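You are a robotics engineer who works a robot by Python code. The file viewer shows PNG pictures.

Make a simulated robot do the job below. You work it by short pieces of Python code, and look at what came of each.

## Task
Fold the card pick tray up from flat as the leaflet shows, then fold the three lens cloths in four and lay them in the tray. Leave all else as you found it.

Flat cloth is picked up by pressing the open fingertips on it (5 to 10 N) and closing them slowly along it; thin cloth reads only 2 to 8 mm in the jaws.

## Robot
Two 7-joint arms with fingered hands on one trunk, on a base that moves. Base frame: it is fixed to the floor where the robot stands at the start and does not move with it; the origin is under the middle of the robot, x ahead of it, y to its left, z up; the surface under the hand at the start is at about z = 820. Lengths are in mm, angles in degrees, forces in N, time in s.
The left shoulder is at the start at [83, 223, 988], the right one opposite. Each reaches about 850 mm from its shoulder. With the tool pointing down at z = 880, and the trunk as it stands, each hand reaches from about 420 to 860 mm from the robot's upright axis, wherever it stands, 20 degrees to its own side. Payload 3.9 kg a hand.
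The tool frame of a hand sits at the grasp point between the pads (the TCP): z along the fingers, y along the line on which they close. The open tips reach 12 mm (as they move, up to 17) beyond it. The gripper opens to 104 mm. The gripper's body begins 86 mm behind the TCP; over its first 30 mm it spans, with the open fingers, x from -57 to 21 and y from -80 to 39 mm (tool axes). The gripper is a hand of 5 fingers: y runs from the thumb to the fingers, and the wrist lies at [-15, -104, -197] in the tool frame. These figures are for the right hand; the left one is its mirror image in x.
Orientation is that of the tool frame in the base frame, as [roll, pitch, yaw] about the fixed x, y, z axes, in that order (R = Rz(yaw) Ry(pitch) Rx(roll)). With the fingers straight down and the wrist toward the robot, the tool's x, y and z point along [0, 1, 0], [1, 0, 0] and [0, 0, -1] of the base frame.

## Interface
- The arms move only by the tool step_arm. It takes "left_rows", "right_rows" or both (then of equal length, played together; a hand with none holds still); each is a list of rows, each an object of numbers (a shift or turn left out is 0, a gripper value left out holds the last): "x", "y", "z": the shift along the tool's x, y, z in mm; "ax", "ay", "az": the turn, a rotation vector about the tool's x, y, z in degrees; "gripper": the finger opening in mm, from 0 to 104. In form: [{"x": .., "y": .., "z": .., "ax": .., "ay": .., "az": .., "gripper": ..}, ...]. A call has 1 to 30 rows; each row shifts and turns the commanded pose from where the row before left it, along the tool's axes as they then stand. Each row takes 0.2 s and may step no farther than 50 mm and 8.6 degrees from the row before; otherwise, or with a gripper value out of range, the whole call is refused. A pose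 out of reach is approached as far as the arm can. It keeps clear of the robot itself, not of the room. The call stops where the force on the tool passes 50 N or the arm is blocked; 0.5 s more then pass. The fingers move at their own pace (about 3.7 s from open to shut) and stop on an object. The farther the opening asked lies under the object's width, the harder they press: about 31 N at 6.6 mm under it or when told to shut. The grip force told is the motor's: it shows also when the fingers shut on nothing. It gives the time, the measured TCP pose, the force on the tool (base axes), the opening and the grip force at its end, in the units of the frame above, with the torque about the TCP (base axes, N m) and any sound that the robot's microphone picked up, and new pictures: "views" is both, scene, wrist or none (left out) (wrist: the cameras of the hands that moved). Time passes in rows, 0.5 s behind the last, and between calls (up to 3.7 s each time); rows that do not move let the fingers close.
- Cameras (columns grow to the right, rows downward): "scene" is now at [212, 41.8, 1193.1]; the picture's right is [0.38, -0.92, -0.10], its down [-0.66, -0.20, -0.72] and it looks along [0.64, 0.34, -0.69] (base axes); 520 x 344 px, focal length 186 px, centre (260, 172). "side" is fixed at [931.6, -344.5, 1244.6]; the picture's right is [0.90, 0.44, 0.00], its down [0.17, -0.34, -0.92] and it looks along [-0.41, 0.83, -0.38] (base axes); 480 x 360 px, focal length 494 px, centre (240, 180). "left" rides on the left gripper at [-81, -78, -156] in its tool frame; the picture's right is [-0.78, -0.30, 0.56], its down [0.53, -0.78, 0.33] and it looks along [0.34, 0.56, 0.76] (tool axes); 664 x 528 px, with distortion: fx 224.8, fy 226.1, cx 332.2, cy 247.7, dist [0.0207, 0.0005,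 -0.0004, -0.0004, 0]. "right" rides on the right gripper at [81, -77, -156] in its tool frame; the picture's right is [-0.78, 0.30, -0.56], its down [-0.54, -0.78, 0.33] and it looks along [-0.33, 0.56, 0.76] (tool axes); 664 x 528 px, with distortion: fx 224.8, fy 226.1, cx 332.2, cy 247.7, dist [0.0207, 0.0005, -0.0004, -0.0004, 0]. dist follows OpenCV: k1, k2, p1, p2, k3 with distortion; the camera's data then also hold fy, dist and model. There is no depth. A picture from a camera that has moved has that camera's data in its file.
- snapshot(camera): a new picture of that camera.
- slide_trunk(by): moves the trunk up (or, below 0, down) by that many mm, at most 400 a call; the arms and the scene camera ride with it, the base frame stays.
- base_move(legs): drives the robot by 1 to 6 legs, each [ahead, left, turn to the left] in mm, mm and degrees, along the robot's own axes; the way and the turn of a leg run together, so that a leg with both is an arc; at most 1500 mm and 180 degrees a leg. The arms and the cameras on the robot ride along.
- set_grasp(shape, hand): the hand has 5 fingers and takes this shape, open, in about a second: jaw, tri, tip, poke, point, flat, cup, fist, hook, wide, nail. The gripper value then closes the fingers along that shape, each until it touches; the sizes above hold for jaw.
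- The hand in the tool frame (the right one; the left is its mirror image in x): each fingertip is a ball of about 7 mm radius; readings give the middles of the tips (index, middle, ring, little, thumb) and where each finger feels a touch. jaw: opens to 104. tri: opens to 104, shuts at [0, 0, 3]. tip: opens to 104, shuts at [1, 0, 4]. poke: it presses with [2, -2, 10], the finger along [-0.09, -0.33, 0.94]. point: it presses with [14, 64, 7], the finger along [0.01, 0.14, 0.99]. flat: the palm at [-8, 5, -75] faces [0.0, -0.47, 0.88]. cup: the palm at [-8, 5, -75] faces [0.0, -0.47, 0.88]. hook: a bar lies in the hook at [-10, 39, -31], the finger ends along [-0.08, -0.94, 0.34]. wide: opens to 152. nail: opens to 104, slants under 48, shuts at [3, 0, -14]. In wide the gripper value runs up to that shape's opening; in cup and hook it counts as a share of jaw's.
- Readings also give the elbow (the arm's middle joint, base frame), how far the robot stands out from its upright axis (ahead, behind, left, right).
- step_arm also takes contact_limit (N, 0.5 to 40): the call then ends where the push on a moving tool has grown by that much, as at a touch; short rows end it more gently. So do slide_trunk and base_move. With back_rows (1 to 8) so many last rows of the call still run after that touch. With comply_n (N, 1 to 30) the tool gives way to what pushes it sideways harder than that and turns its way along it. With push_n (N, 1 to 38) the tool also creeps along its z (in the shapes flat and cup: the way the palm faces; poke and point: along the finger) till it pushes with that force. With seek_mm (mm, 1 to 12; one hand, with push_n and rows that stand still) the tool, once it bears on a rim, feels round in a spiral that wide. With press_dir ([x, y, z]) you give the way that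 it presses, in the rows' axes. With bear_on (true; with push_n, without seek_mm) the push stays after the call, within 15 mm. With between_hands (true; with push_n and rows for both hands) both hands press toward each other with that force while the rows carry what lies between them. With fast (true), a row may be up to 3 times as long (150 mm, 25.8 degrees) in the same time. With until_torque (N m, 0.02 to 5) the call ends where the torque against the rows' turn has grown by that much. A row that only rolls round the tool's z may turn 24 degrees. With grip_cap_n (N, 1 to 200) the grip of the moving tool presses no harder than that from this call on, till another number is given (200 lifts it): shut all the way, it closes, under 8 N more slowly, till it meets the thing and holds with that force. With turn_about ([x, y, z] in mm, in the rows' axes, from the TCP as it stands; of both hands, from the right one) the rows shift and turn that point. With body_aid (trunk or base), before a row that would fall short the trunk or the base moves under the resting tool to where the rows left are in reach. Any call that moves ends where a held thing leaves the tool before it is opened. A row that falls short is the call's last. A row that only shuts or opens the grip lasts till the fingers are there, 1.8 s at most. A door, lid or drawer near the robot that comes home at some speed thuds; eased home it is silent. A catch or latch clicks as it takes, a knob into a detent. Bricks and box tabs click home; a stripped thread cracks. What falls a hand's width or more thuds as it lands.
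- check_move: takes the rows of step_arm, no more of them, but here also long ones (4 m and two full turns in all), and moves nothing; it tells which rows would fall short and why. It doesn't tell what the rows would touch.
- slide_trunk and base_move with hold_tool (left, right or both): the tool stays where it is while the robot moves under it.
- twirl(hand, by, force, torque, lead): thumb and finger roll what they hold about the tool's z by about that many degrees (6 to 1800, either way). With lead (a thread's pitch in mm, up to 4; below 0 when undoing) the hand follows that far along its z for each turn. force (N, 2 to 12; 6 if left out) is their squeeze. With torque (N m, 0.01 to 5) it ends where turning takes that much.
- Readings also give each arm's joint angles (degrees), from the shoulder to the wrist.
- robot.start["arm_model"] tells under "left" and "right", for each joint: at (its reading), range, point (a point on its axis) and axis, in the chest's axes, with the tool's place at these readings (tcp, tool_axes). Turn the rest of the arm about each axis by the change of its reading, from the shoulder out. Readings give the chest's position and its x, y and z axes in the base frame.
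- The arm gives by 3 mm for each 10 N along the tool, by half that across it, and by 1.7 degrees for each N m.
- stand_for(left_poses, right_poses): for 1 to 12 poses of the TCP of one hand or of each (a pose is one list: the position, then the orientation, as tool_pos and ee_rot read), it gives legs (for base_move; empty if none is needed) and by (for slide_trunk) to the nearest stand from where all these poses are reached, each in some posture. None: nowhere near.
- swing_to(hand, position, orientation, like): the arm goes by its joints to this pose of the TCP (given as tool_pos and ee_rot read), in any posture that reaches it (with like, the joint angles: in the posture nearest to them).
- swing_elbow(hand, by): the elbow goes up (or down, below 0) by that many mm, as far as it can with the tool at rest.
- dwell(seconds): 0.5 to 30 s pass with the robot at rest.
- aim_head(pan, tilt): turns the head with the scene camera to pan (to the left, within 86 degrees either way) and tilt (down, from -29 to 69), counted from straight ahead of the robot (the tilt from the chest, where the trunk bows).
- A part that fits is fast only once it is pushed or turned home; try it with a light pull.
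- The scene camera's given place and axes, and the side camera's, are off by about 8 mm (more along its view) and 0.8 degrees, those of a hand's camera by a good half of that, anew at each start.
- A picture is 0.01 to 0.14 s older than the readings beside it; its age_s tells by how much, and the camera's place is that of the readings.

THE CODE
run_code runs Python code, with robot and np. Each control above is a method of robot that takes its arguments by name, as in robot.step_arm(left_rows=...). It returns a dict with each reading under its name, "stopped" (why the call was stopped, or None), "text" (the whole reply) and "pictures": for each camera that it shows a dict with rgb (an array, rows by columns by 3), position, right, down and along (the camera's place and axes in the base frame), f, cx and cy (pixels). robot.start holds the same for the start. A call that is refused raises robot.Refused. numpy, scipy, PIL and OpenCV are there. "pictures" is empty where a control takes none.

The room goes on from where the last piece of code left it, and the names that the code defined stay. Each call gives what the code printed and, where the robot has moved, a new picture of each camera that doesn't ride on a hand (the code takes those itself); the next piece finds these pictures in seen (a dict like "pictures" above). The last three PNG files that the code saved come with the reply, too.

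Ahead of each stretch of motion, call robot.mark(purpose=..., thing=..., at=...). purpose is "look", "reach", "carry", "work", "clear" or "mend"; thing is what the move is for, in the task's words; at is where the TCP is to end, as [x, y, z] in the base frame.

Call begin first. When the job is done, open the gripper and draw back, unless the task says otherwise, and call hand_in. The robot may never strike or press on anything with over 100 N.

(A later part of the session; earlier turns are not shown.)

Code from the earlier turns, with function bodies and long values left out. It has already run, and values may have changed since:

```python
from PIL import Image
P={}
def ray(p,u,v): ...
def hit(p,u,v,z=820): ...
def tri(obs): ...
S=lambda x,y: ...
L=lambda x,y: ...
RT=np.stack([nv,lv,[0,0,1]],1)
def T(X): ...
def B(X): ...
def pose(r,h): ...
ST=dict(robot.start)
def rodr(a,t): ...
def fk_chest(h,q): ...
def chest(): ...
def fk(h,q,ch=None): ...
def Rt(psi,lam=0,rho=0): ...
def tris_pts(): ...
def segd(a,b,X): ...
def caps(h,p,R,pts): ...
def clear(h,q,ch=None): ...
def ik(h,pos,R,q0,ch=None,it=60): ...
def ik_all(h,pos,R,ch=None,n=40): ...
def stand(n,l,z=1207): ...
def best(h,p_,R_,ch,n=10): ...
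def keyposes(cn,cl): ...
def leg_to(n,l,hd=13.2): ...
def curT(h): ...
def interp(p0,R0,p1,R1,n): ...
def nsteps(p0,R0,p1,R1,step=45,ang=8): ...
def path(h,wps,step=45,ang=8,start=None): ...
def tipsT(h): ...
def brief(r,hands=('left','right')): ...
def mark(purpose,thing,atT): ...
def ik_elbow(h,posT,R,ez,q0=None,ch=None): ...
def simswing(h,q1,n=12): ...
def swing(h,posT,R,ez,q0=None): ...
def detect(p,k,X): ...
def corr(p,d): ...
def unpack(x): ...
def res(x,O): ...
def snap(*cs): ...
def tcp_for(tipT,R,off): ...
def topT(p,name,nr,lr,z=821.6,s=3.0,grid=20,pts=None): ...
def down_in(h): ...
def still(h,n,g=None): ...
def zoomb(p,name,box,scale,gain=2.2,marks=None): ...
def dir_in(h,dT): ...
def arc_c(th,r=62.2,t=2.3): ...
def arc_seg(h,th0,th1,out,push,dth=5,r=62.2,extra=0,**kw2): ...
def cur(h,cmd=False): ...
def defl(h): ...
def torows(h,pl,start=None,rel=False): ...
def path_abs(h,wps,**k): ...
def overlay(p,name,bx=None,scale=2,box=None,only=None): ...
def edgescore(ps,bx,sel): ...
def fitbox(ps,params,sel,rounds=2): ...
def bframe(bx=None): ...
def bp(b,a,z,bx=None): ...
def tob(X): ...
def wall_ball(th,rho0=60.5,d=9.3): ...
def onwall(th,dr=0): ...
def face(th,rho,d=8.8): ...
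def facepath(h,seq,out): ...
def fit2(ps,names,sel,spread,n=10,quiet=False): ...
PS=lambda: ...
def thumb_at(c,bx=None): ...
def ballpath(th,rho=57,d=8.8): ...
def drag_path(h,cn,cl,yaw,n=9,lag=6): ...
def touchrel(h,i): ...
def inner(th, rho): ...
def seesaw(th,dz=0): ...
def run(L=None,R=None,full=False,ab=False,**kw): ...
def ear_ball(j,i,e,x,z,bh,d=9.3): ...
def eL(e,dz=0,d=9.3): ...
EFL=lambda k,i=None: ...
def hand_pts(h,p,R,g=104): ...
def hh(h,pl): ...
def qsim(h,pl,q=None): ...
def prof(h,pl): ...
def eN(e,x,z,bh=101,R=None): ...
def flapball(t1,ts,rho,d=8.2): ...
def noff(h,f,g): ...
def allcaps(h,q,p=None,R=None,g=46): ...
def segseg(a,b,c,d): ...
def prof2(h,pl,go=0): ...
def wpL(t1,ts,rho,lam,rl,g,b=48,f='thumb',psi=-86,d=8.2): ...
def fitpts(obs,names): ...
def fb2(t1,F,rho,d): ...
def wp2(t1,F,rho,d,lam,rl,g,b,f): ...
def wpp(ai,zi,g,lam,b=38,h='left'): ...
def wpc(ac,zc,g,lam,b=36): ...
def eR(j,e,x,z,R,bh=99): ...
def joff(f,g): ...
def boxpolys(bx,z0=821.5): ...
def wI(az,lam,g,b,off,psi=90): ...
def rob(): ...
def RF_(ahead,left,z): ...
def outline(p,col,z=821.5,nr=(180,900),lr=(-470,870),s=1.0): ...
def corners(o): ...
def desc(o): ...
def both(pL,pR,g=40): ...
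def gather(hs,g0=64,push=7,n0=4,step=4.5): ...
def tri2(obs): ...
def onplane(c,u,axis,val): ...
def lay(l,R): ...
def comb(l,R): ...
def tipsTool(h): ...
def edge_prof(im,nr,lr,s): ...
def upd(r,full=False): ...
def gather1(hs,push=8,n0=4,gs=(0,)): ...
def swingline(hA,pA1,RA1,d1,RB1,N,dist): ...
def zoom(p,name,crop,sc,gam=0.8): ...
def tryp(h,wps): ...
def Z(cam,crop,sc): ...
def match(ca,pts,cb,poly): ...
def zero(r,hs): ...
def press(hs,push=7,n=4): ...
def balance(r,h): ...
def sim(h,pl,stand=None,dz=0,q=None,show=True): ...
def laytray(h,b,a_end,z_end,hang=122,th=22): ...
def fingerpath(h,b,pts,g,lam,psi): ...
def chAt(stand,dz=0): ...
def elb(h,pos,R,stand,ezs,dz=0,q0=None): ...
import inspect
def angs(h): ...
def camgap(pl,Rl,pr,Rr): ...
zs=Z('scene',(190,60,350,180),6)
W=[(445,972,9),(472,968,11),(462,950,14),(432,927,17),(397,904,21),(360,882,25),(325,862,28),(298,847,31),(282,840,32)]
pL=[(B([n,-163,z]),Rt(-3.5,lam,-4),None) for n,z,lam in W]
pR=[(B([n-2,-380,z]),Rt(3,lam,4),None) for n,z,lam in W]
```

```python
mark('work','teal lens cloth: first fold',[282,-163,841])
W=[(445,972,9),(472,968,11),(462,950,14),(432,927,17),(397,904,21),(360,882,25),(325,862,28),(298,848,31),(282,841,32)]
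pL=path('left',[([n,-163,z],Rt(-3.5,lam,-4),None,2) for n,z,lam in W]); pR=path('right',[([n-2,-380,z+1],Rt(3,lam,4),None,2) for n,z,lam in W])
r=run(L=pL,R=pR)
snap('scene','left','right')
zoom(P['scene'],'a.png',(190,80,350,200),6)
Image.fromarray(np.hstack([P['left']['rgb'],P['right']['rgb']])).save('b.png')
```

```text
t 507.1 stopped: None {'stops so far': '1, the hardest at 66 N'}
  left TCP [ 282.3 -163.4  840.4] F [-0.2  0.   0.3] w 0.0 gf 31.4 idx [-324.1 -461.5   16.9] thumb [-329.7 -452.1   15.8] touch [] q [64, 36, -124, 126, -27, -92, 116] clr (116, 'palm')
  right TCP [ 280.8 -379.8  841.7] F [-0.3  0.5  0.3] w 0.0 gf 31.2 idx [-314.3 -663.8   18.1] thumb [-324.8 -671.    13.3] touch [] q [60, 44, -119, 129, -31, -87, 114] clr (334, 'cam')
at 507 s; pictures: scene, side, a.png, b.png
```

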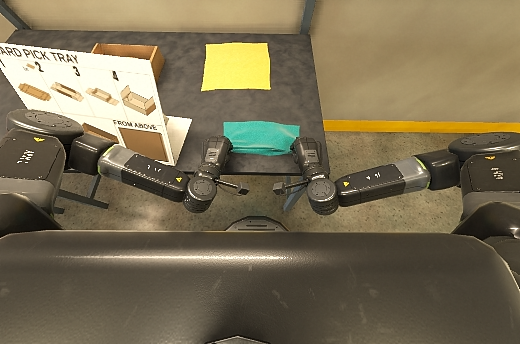

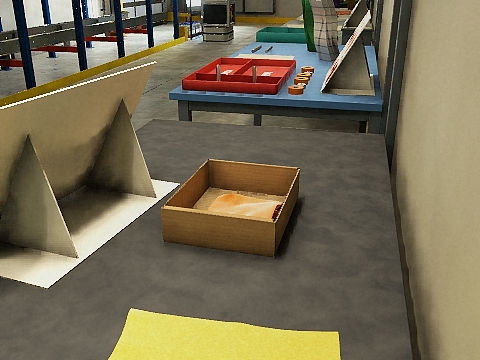

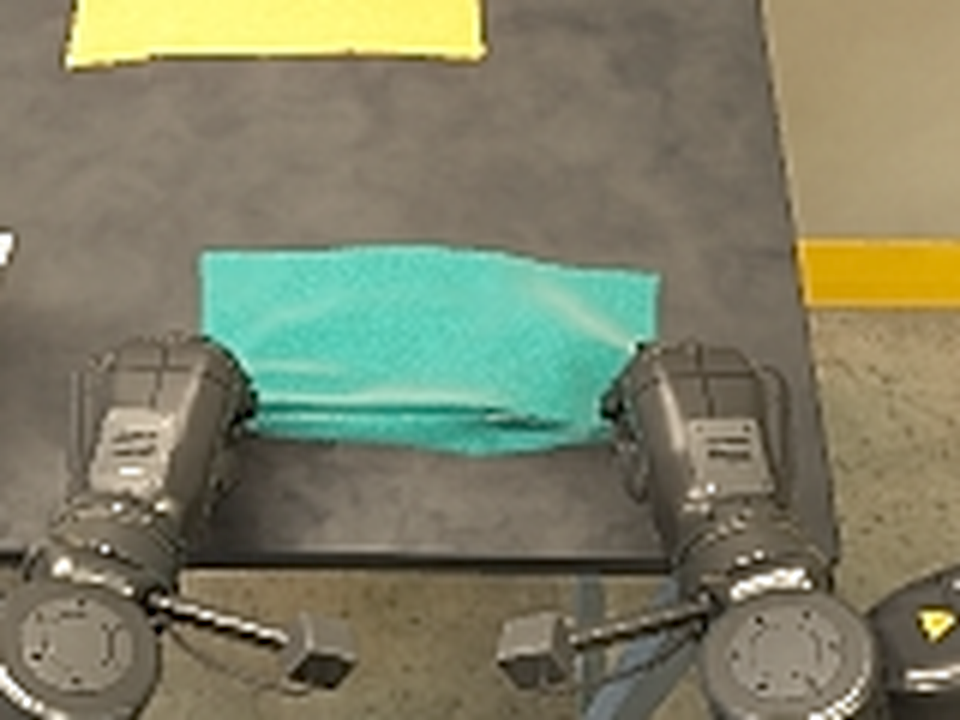

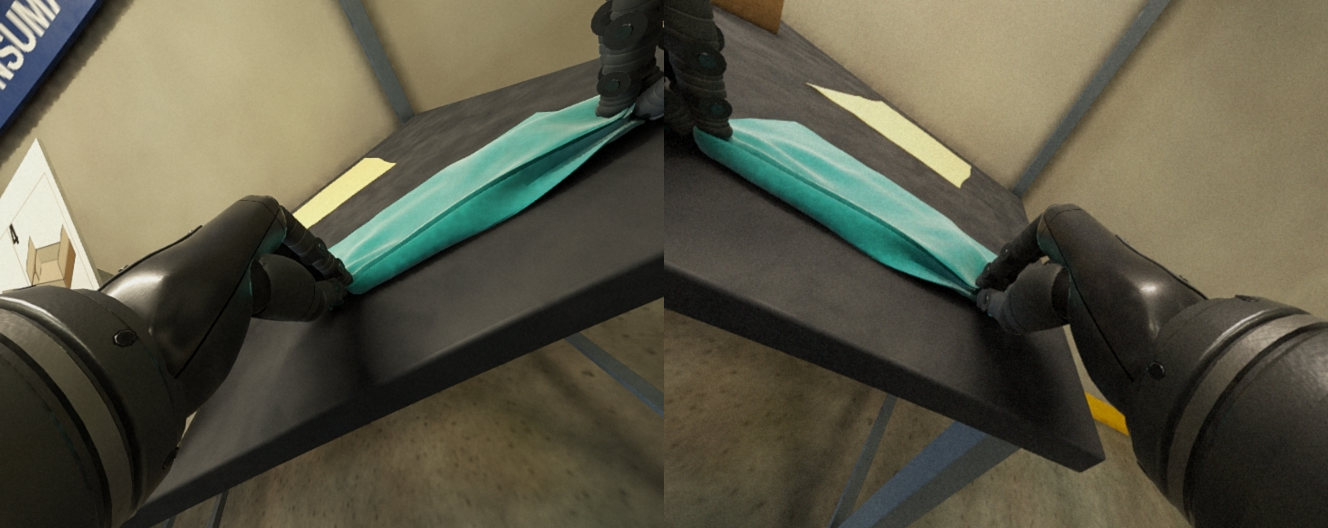

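```python
topT(P['scene'],'a.png',(200,460),(-460,-90),823,3)
zoom(P['left'],'b.png',(300,60,664,330),3,0.7); zoom(P['right'],'c.png',(0,80,364,350),3,0.7)
Wr=[(281,843,32,12),(280,846,32,22),(278,848,32,28),(277,848,32,28)]
pL=[(B([n,-163,z]),Rt(-3.5,lam,-4),g) for n,z,lam,g in Wr]; pR=[(B([n-2,-380,z+1]),Rt(3,lam,4),g) for n,z,lam,g in Wr]
print(robot.check_move(left_rows=torows('left',pL),right_rows=torows('right',pR))['text'][:400])
```

```text
every row is in reach
left fingertips at the last pose, as now bent (base frame): [[311.0, -102.0, 846.0], [312.0, -82.0, 845.0], [303.0, -69.0, 845.0], [296.0, -53.0, 857.0], [305.0, -94.0, 845.0]]
right fingertips at the last pose, as now bent (base frame): [[358.0, -299.0, 848.0], [362.0, -313.0, 847.0], [363.0, -333.0, 848.0], [364.0, -350.0, 858.0], [350.0, -309.0, 842.0]]
at 507 s; pictures: scene, side, a.png, b.png, c.png
```

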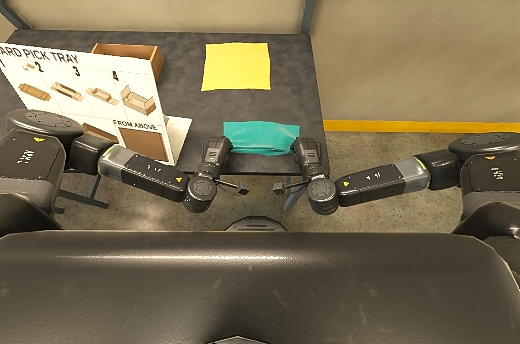

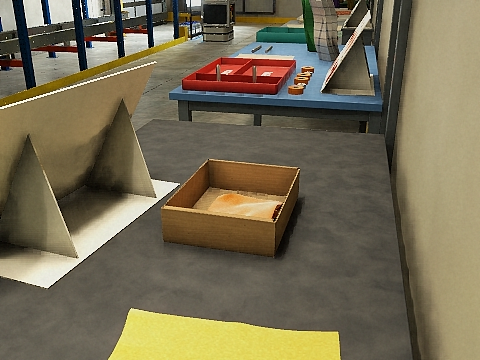

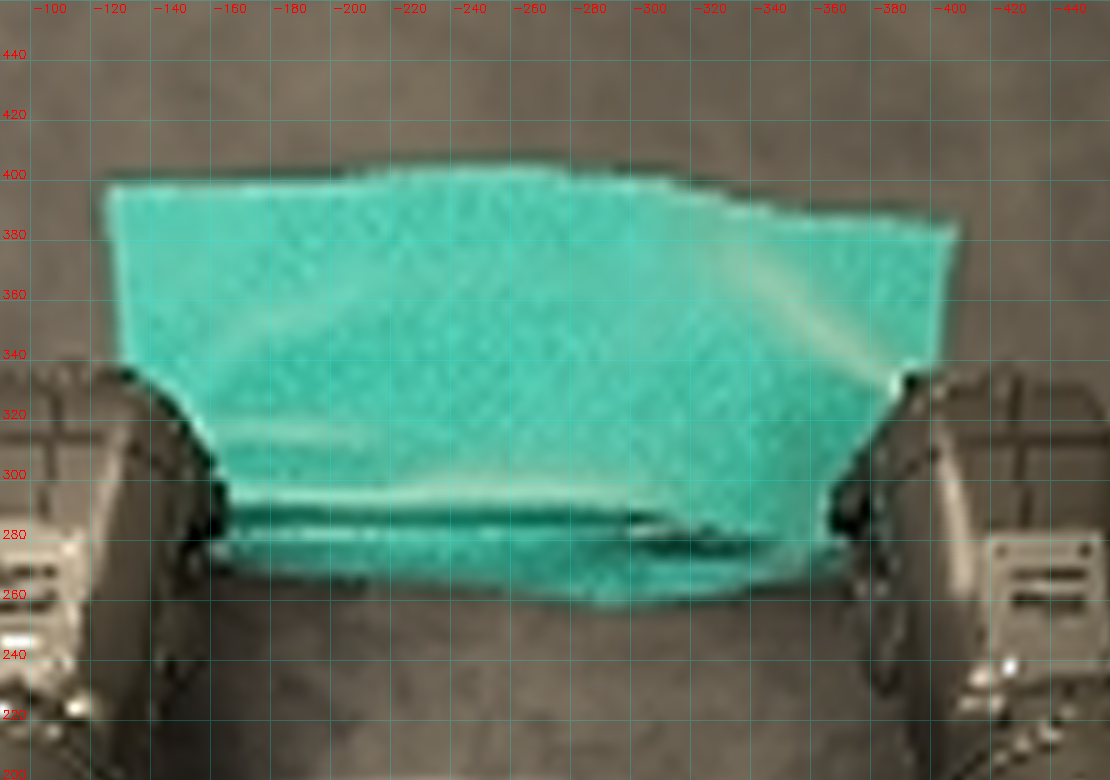

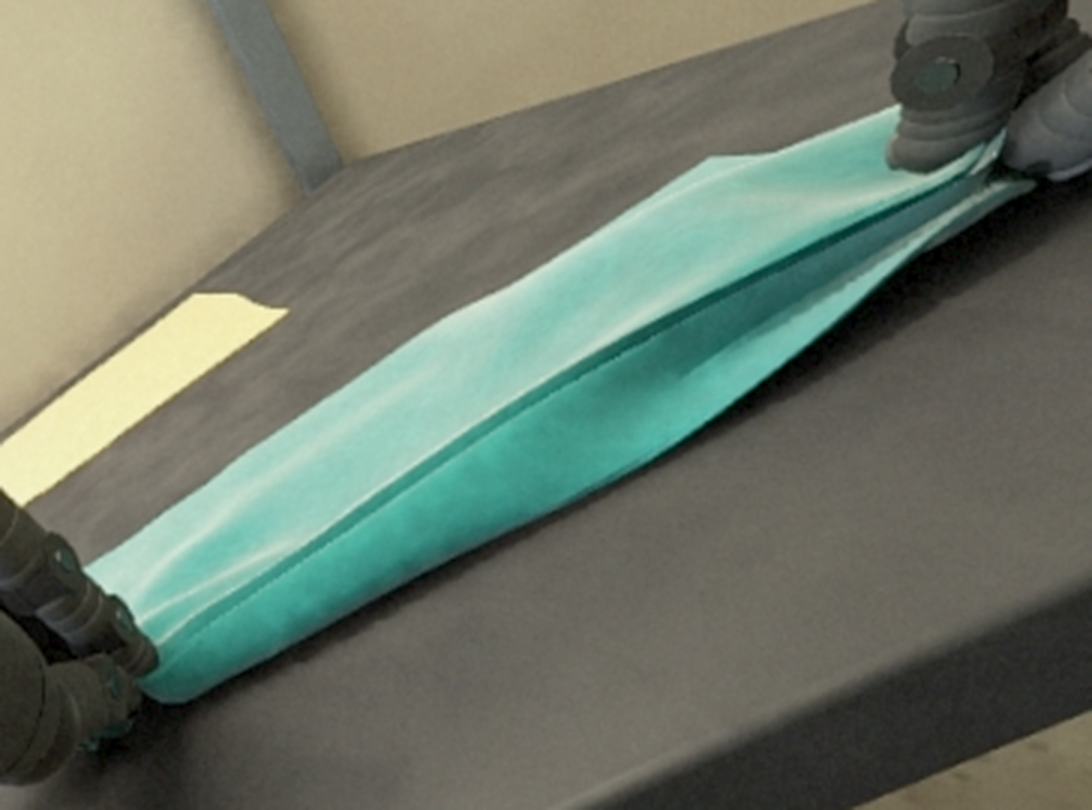

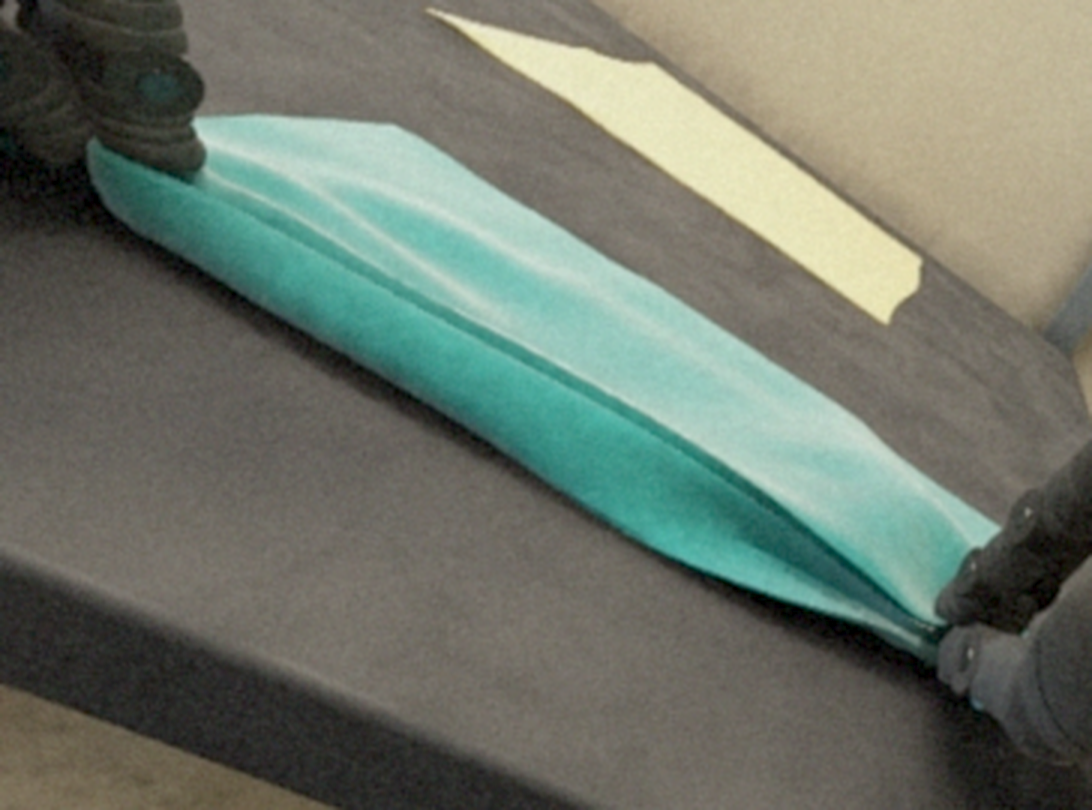

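```python
mark('clear','teal lens cloth: first fold',[277,-163,848])
r=run(L=pL,R=pR)
snap('scene','left','right')
topT(P['scene'],'a.png',(200,460),(-460,-90),823,3)
zoom(P['left'],'b.png',(300,60,664,330),3,0.7); zoom(P['right'],'c.png',(0,80,364,350),3,0.7)
```

```text
t 508.3 stopped: None {'stops so far': '1, the hardest at 66 N'}
  left TCP [ 277.2 -162.9  848. ] F [ 0.   0.2 -0.8] w 28.9 gf 0.1 idx [-312.1 -460.7   35.4] thumb [-351.  -454.1   12.2] touch [] q [65, 36, -123, 128, -27, -92, 116] clr (115, 'palm')
  right TCP [ 275.4 -379.6  849.4] F [ 0.2 -0.   0.3] w 28.3 gf 0.1 idx [-306.9 -662.7   36.5] thumb [-343.5 -671.9   12.6] touch [] q [61, 45, -120, 131, -31, -88, 114] clr (338, 'cam')
at 508 s; pictures: scene, side, a.png, b.png, c.png
```

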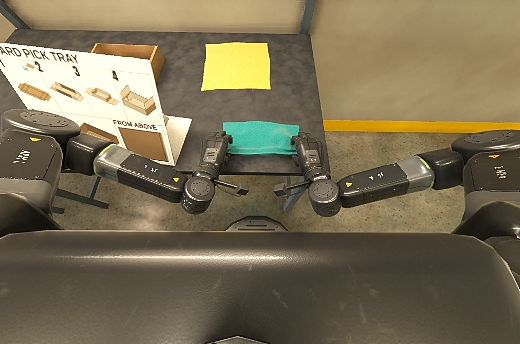

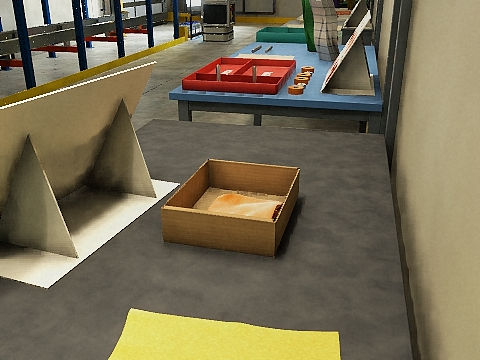

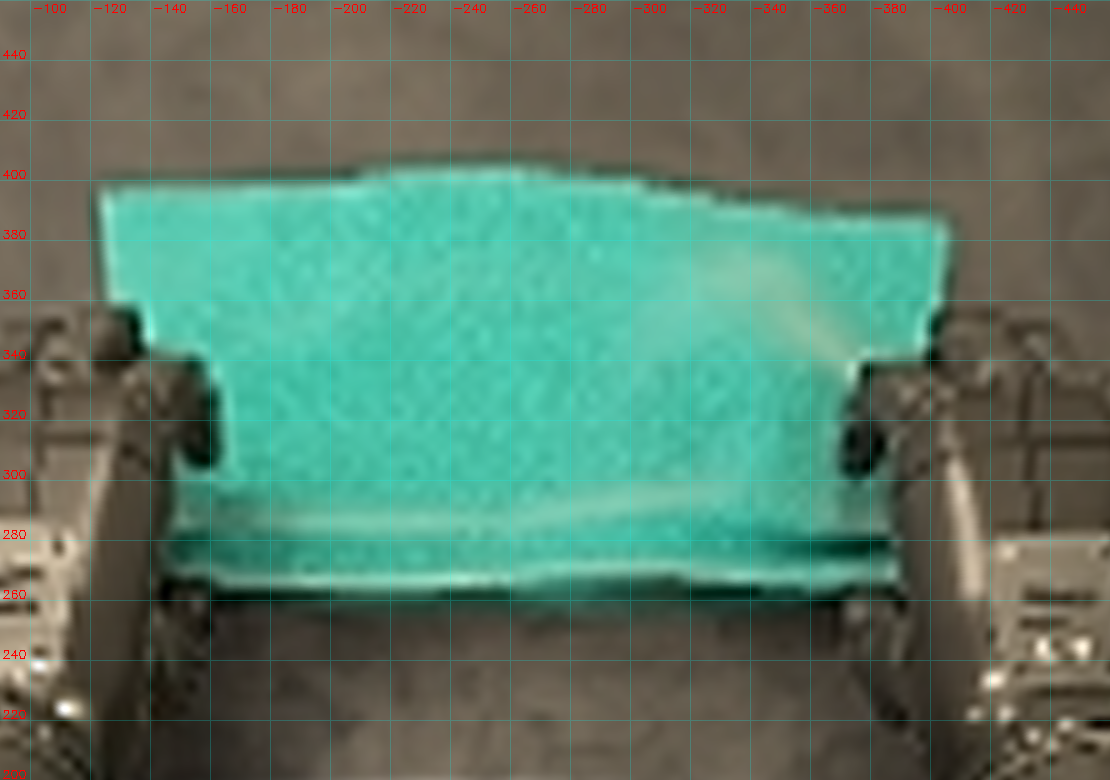

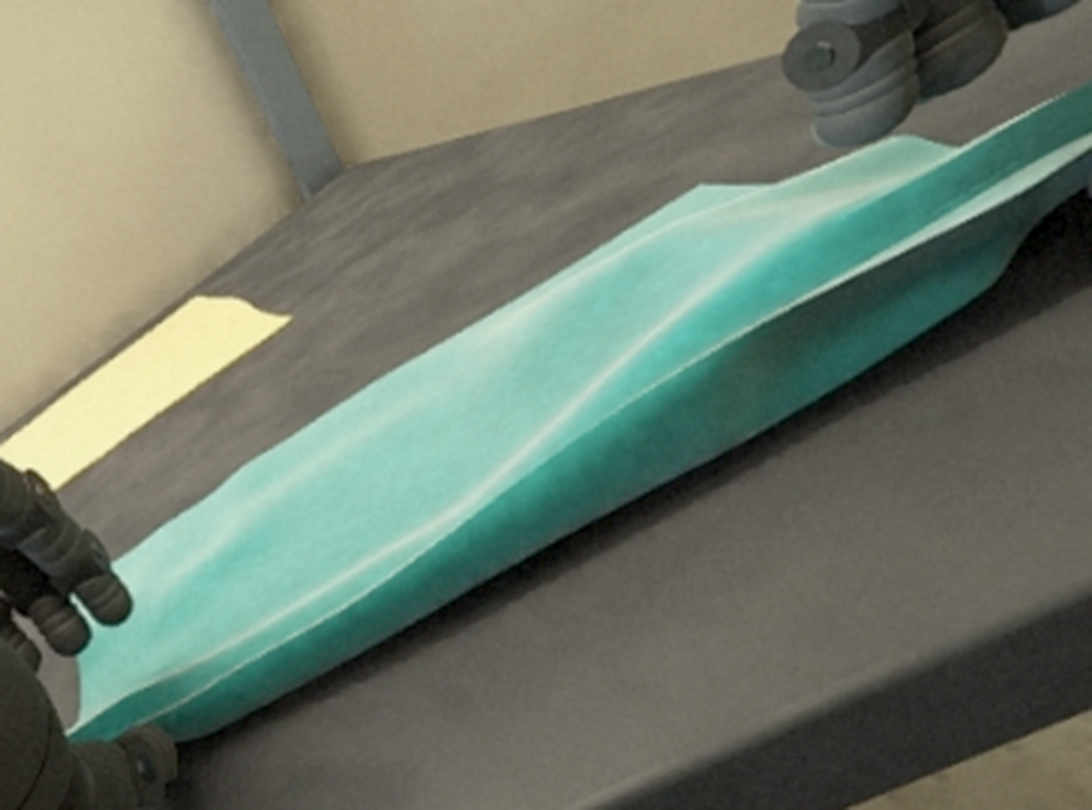

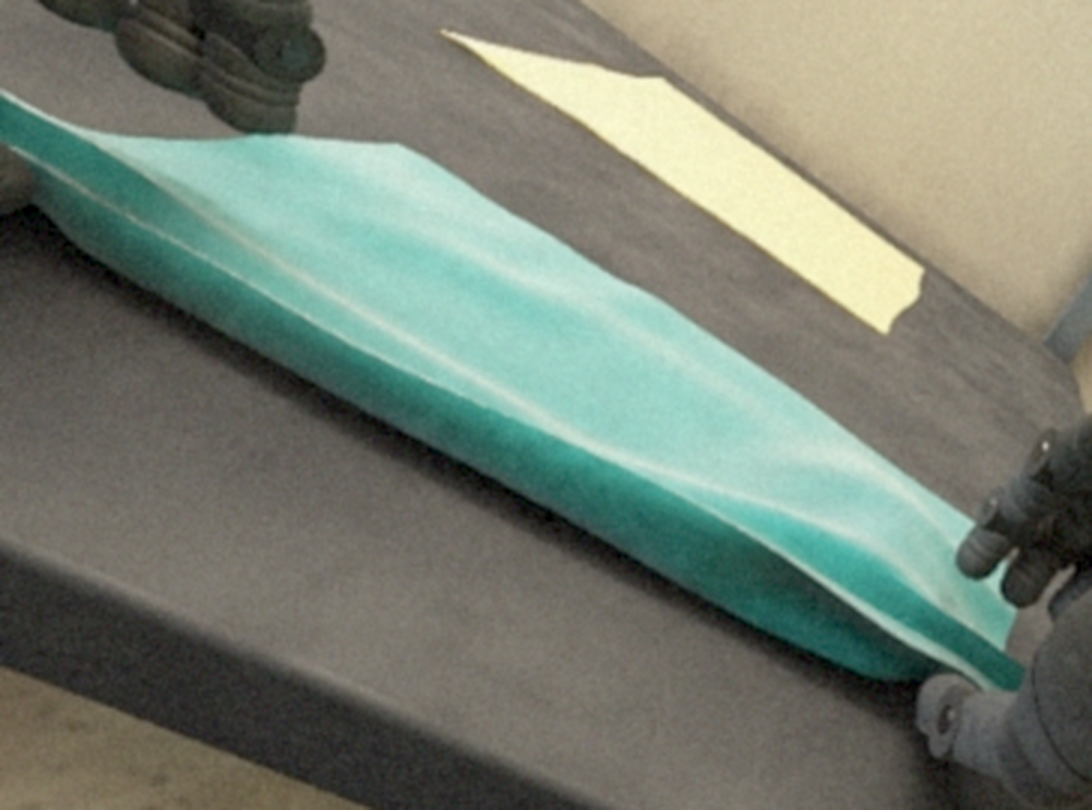

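```python
Wr=[(265,850,30,28),(259,862,25,26),(260,873,18,24),(265,878,11,24),(268,876,4,24)]
pL=[(B([n,-165,z]),Rt(-3.5,lam,-4),g) for n,z,lam,g in Wr]; pR=[(B([n-1,-378,z+1]),Rt(3,lam,4),g) for n,z,lam,g in Wr]
prof('left',pL); prof('right',pR); print([round(camgap(a[0],a[1],b[0],b[1])) for a,b in zip(pL,pR)])
t=robot.check_move(left_rows=torows('left',pL),right_rows=torows('right',pR))['text']; print(t[:300])
if t.startswith('every row'):
    mark('work','teal lens cloth: smooth the first fold',[268,-165,876])
    r=run(L=pL,R=pR)
    snap('scene','left','right')
    topT(P['scene'],'a.png',(200,460),(-460,-90),823,3)
    zoom(P['left'],'b.png',(300,60,664,400),3,0.7); zoom(P['right'],'c.png',(0,60,364,400),3,0.7)
```

```text
120p 121p 120p 118p 116p [78, 40, -109, 133, 21, -80, 104]
339c 342c 339c 332c 324c [76, 47, -108, 136, 19, -78, 101]
[90, 89, 87, 86, 83]
every row is in reach
left fingertips at the last pose, as now bent (base frame): [[321.0, -102.0, 874.0], [317.0, -85.0, 873.0], [315.0, -68.0, 876.0], [313.0, -53.0, 887.0], [276.0, -104.0, 871.0]]
right fingertips at the last pose, as now bent (base frame): [[365.0, -295.0, 875.0], [369.0, -311.0
t 509.9 stopped: None {'stops so far': '1, the hardest at 66 N'}
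  left TCP [ 268.4 -165.5  876.2] F [0.9 0.4 0. ] w 21.1 gf 0.0 idx [-322.8 -463.1   52.5] thumb [-361.5 -456.6   50.3] touch [] q [77, 40, -109, 133, 21, -81, 104] clr (117, 'palm')
  right TCP [ 267.1 -377.7  876.6] F [-0.3 -0.   0.3] w 23.7 gf 0.1 idx [-316.2 -660.5   52.8] thumb [-353.2 -670.4   50.6] touch [] q [76, 48, -108, 136, 19, -78, 101] clr (325, 'cam')
at 510 s; pictures: scene, side, a.png, b.png, c.png
```

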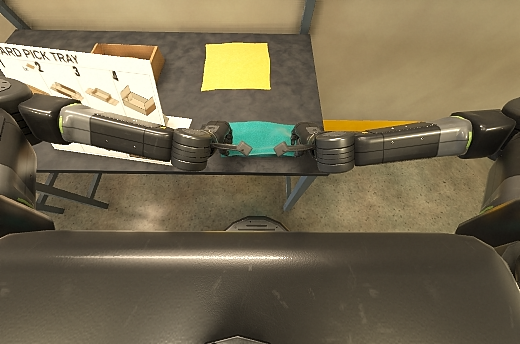

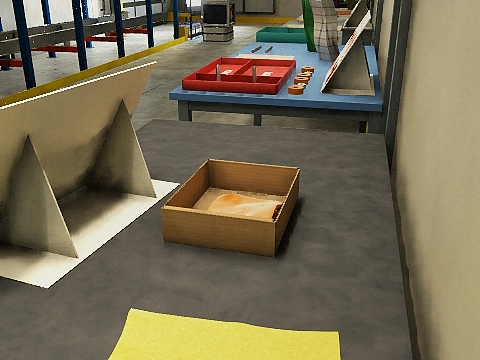

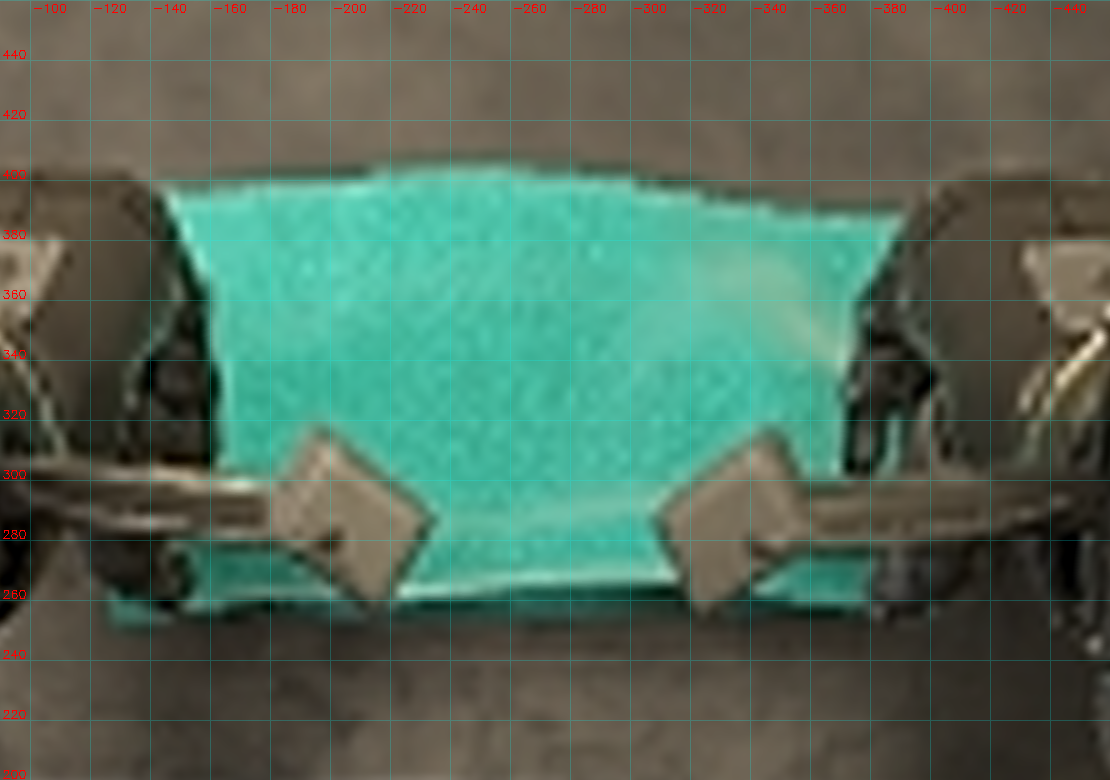

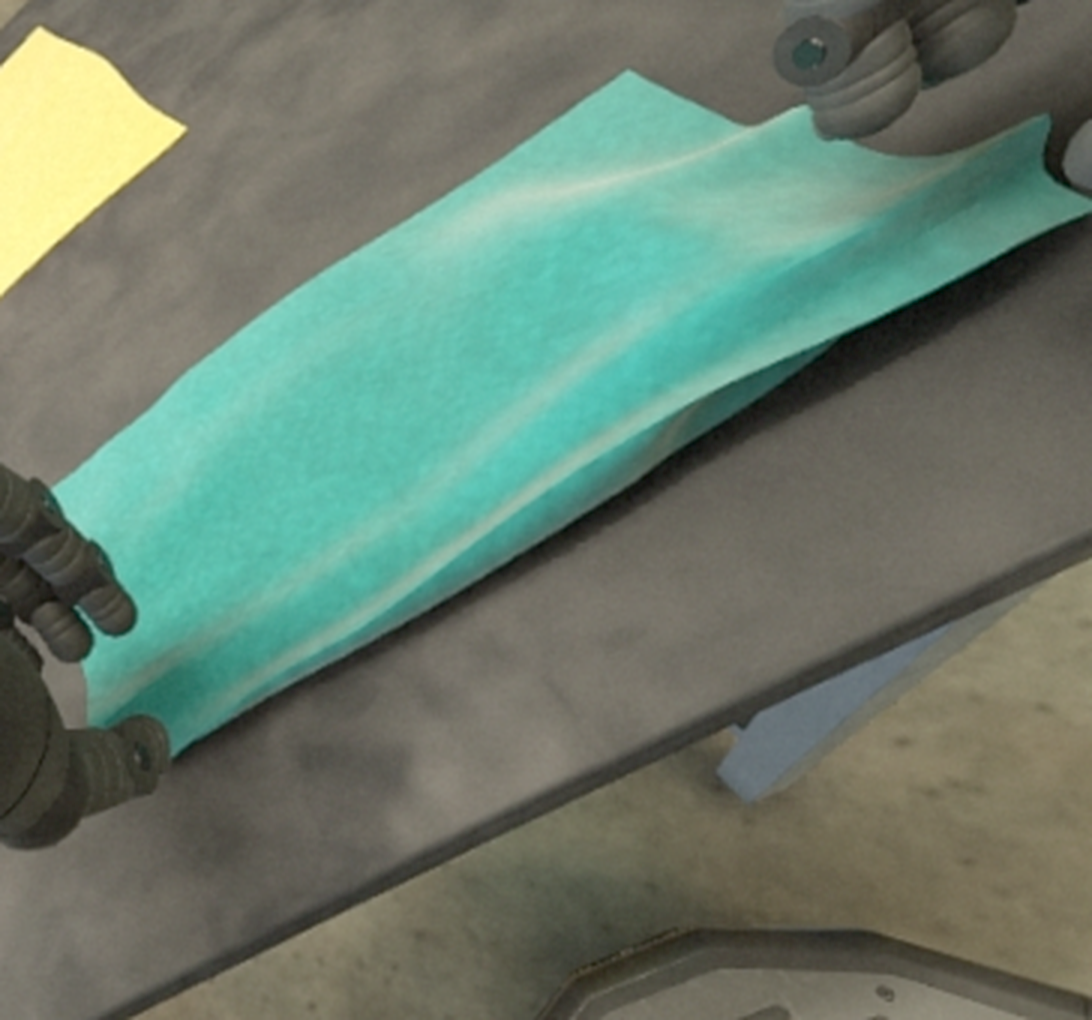

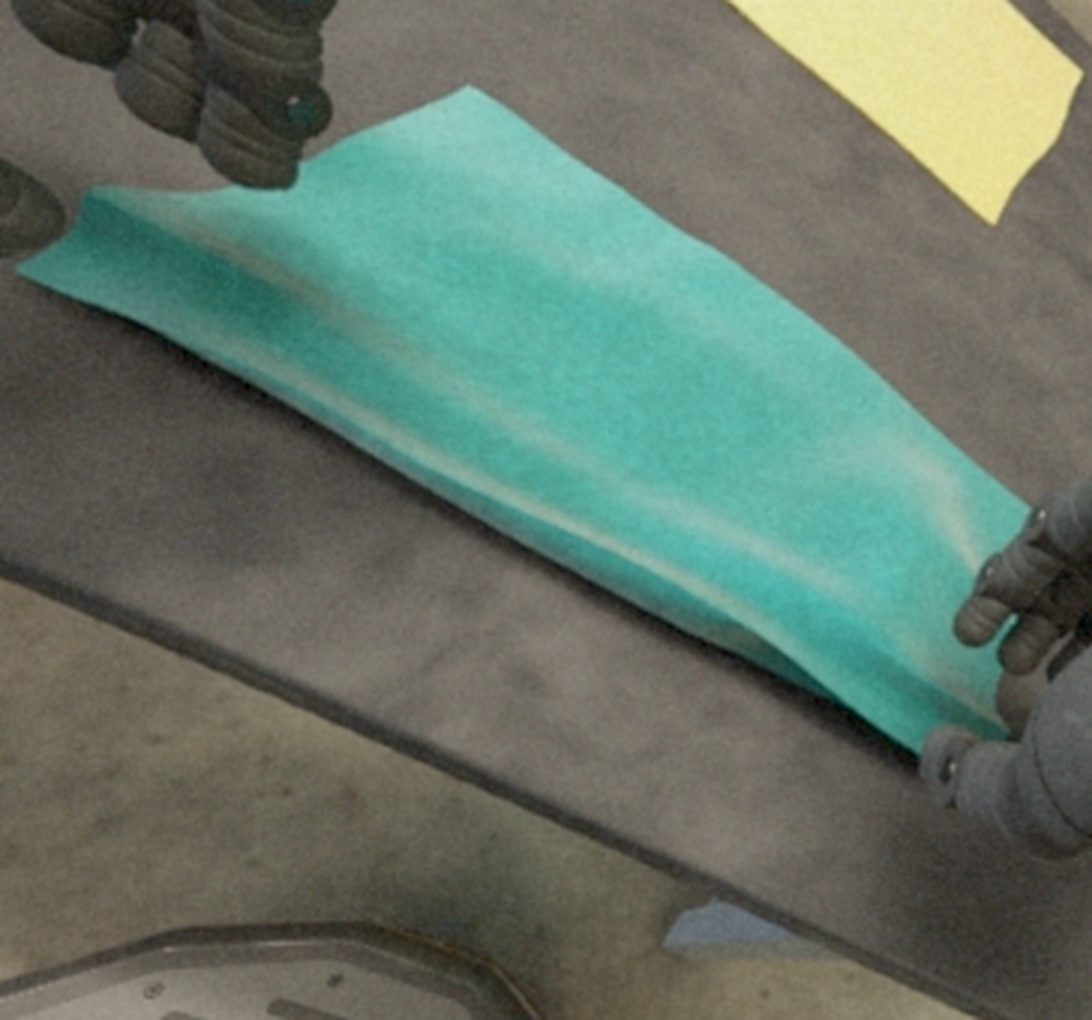

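```python
def hitl(c,uv,l):
    o=T(P[c]['position']); d=T(ray(P[c],*uv)); return np.round(o+d*(l-o[1])/d[1],1)
zl=Z('left',(300,60,664,400),3); zr=Z('right',(0,60,364,400),3)
print('right end');
print(T(hit(P['left'],*zl(630,70)[1],823)))
for u in[(630,70),(740,125),(808,105),(920,156),(1045,116),(1045,175),(1092,205)]: print(u,hitl('left',zl(*u)[1],-403))
print('left end')
print(T(hit(P['right'],*zr(468,86)[1],823)))
for u in[(468,86),(360,130),(300,165),(180,195),(93,187),(70,235),(17,270)]: print(u,hitl('right',zr(*u)[1],-125))
```

```text
right end
[ 390.2 -408.7  823. ]
(630, 70) [ 388.  -403.   815.4]
(740, 125) [ 323.3 -403.   850.7]
(808, 105) [ 323.3 -403.   850.7]
(920, 156) [ 293.9 -403.   821.3]
(1045, 116) [ 277.1 -403.   850.7]
(1045, 175) [ 264.6 -403.   821.3]
(1092, 205) [ 264.6 -403.   821.3]
left end
[ 397.2 -132.3  823. ]
(468, 86) [ 405.1 -125.   804.4]
(360, 130) [ 334.5 -125.   842.9]
(300, 165) [ 334.5 -125.   810.8]
(180, 195) [ 302.4 -125.   810.8]
(93, 187) [ 302.4 -125.   810.8]
(70, 235) [ 270.3 -125.   810.8]
(17, 270) [ 270.3 -125.   810.8]
at 510 s; pictures: none, as the robot has not moved
```

```python
def hitl(c,uv,l,ax=1):
    o=RT.T@np.array(P[c]['position']); d=RT.T@ray(P[c],*uv); return np.round(o+d*(l-o[ax])/d[ax],1)
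print('right end')
for u in[(630,70),(740,125),(808,105),(920,156),(1045,116),(1045,175),(1092,205)]: print(u,hitl('left',zl(*u)[1],-406))
print('left end')
for u in[(468,86),(360,130),(300,165),(180,195),(93,187),(70,235),(17,270)]: print(u,hitl('right',zr(*u)[1],-130))
zoom(P['left'],'b.png',(480,70,664,220),6,0.7)
```

```text
right end
(630, 70) [ 387.  -406.   826.1]
(740, 125) [ 344.4 -406.   820. ]
(808, 105) [ 326.3 -406.   832.2]
(920, 156) [ 296.1 -406.   827.6]
(1045, 116) [ 277.4 -406.   844.6]
(1045, 175) [ 271.8 -406.   831.8]
(1092, 205) [ 261.7 -406.   828.1]
left end
(468, 86) [ 400.  -130.   820.3]
(360, 130) [ 355.2 -130.   818.5]
(300, 165) [ 333.4 -130.   814.2]
(180, 195) [ 299.9 -130.   818.1]
(93, 187) [ 283.4 -130.   827.9]
(70, 235) [ 274.1 -130.   817.6]
(17, 270) [ 261.5 -130.   813.4]
at 510 s; pictures: b.png
```

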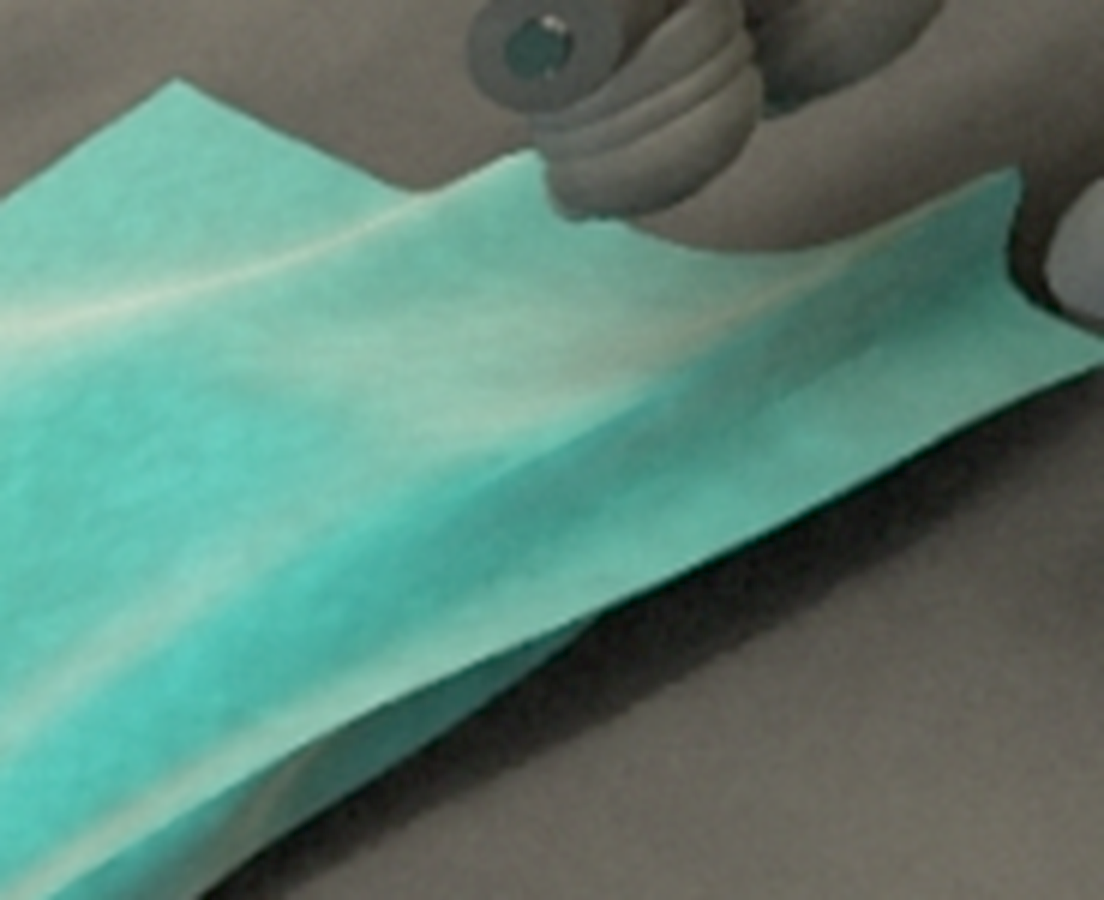

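```python
def fpT(h,l,pts,g,psi,rho):
    out=[]
    for n,z,lam in pts:
        R=Rt(psi,lam,rho); out.append((B([n,l,z])-R@np.array([0,g/2+7,3.8]),R,None))
    return out
pts=[(293,858,-2),(290,846,-6),(283,838,-7),(274,834,-7),(265,832.5,-7),(258,832,-7)]
pL=fpT('left',-168,pts,22,-3.5,-3); pR=fpT('right',-372,pts,23,3,3)
prof('left',pL); prof('right',pR); print([round(camgap(a[0],a[1],b[0],b[1])) for a,b in zip(pL,pR)])
t=robot.check_move(left_rows=torows('left',pL),right_rows=torows('right',pR))['text']; print(t[:300])
for h,pl in(('left',pL),('right',pR)):
    p,R,_=pl[-1]; print(np.round([T(p+R@np.array(t)) for t in ST[h+'_fingertips']],1))
```

```text
118p 119p 119p 120p 121p 122p [75, 38, -109, 129, 30, -77, 101]
307c 303c 303c 306c 309c 311c [75, 44, -109, 131, 29, -76, 99]
[69, 68, 68, 68, 68, 68]
every row is in reach
left fingertips at the last pose, as now bent (base frame): [[291.0, -110.0, 832.0], [288.0, -94.0, 831.0], [286.0, -77.0, 833.0], [287.0, -61.0, 845.0], [252.0, -111.0, 837.0]]
right fingertips at the last pose, as now bent (base frame): [[335.0, -298.0, 832.0], [339.0, -314.0
[[ 258.5 -173.8  832.1]
 [ 259.8 -157.1  830.6]
 [ 261.9 -140.3  833.6]
 [ 266.3 -125.7  845.3]
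 [ 220.4 -165.6  837.4]]
[[ 257.5 -365.7  832.2]
 [ 258.7 -382.7  830.9]
 [ 261.  -400.1  834.3]
 [ 264.4 -415.2  844.9]
 [ 220.3 -373.9  837.2]]
at 510 s; pictures: scene, side
```

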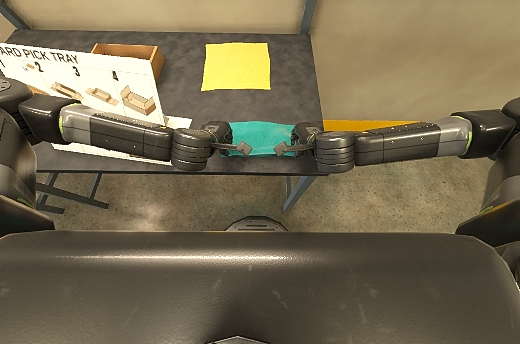

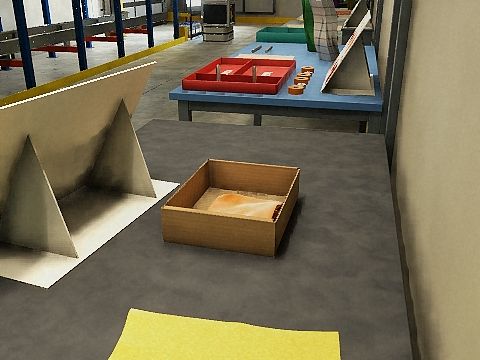

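```python
pL=fpT('left',-164,pts,22,-3.5,-3.5); pR=fpT('right',-376,pts,23,3,3.5)
print([round(camgap(a[0],a[1],b[0],b[1])) for a,b in zip(pL,pR)])
mark('work','teal lens cloth: smooth the first fold',T(pL[-1][0]))
r=run(L=pL,R=pR,contact_limit=8)
snap('scene','left','right')
topT(P['scene'],'a.png',(200,460),(-460,-90),823,3)
zoom(P['left'],'b.png',(300,40,664,380),3,0.7); zoom(P['right'],'c.png',(0,40,364,380),3,0.7)
```

```text
[80, 79, 79, 79, 79, 79]
t 512.8 stopped: None {'stops so far': '1, the hardest at 66 N'}
  left TCP [ 240.6 -162.5  837.7] F [1.1 0.  0.6] w 21.3 gf 0.1 idx [-351.4 -461.4   10.5] thumb [-389.8 -454.9   15.6] touch [] q [75, 39, -110, 130, 29, -76, 102] clr (117, 'palm')
  right TCP [ 240.1 -377.7  838. ] F [-0.2  0.1  0.3] w 23.7 gf 0.1 idx [-343.9 -661.9   10.7] thumb [-380.7 -671.6   15.7] touch [] q [74, 46, -109, 132, 28, -74, 99] clr (317, 'cam')
at 513 s; pictures: scene, side, a.png, b.png, c.png
```

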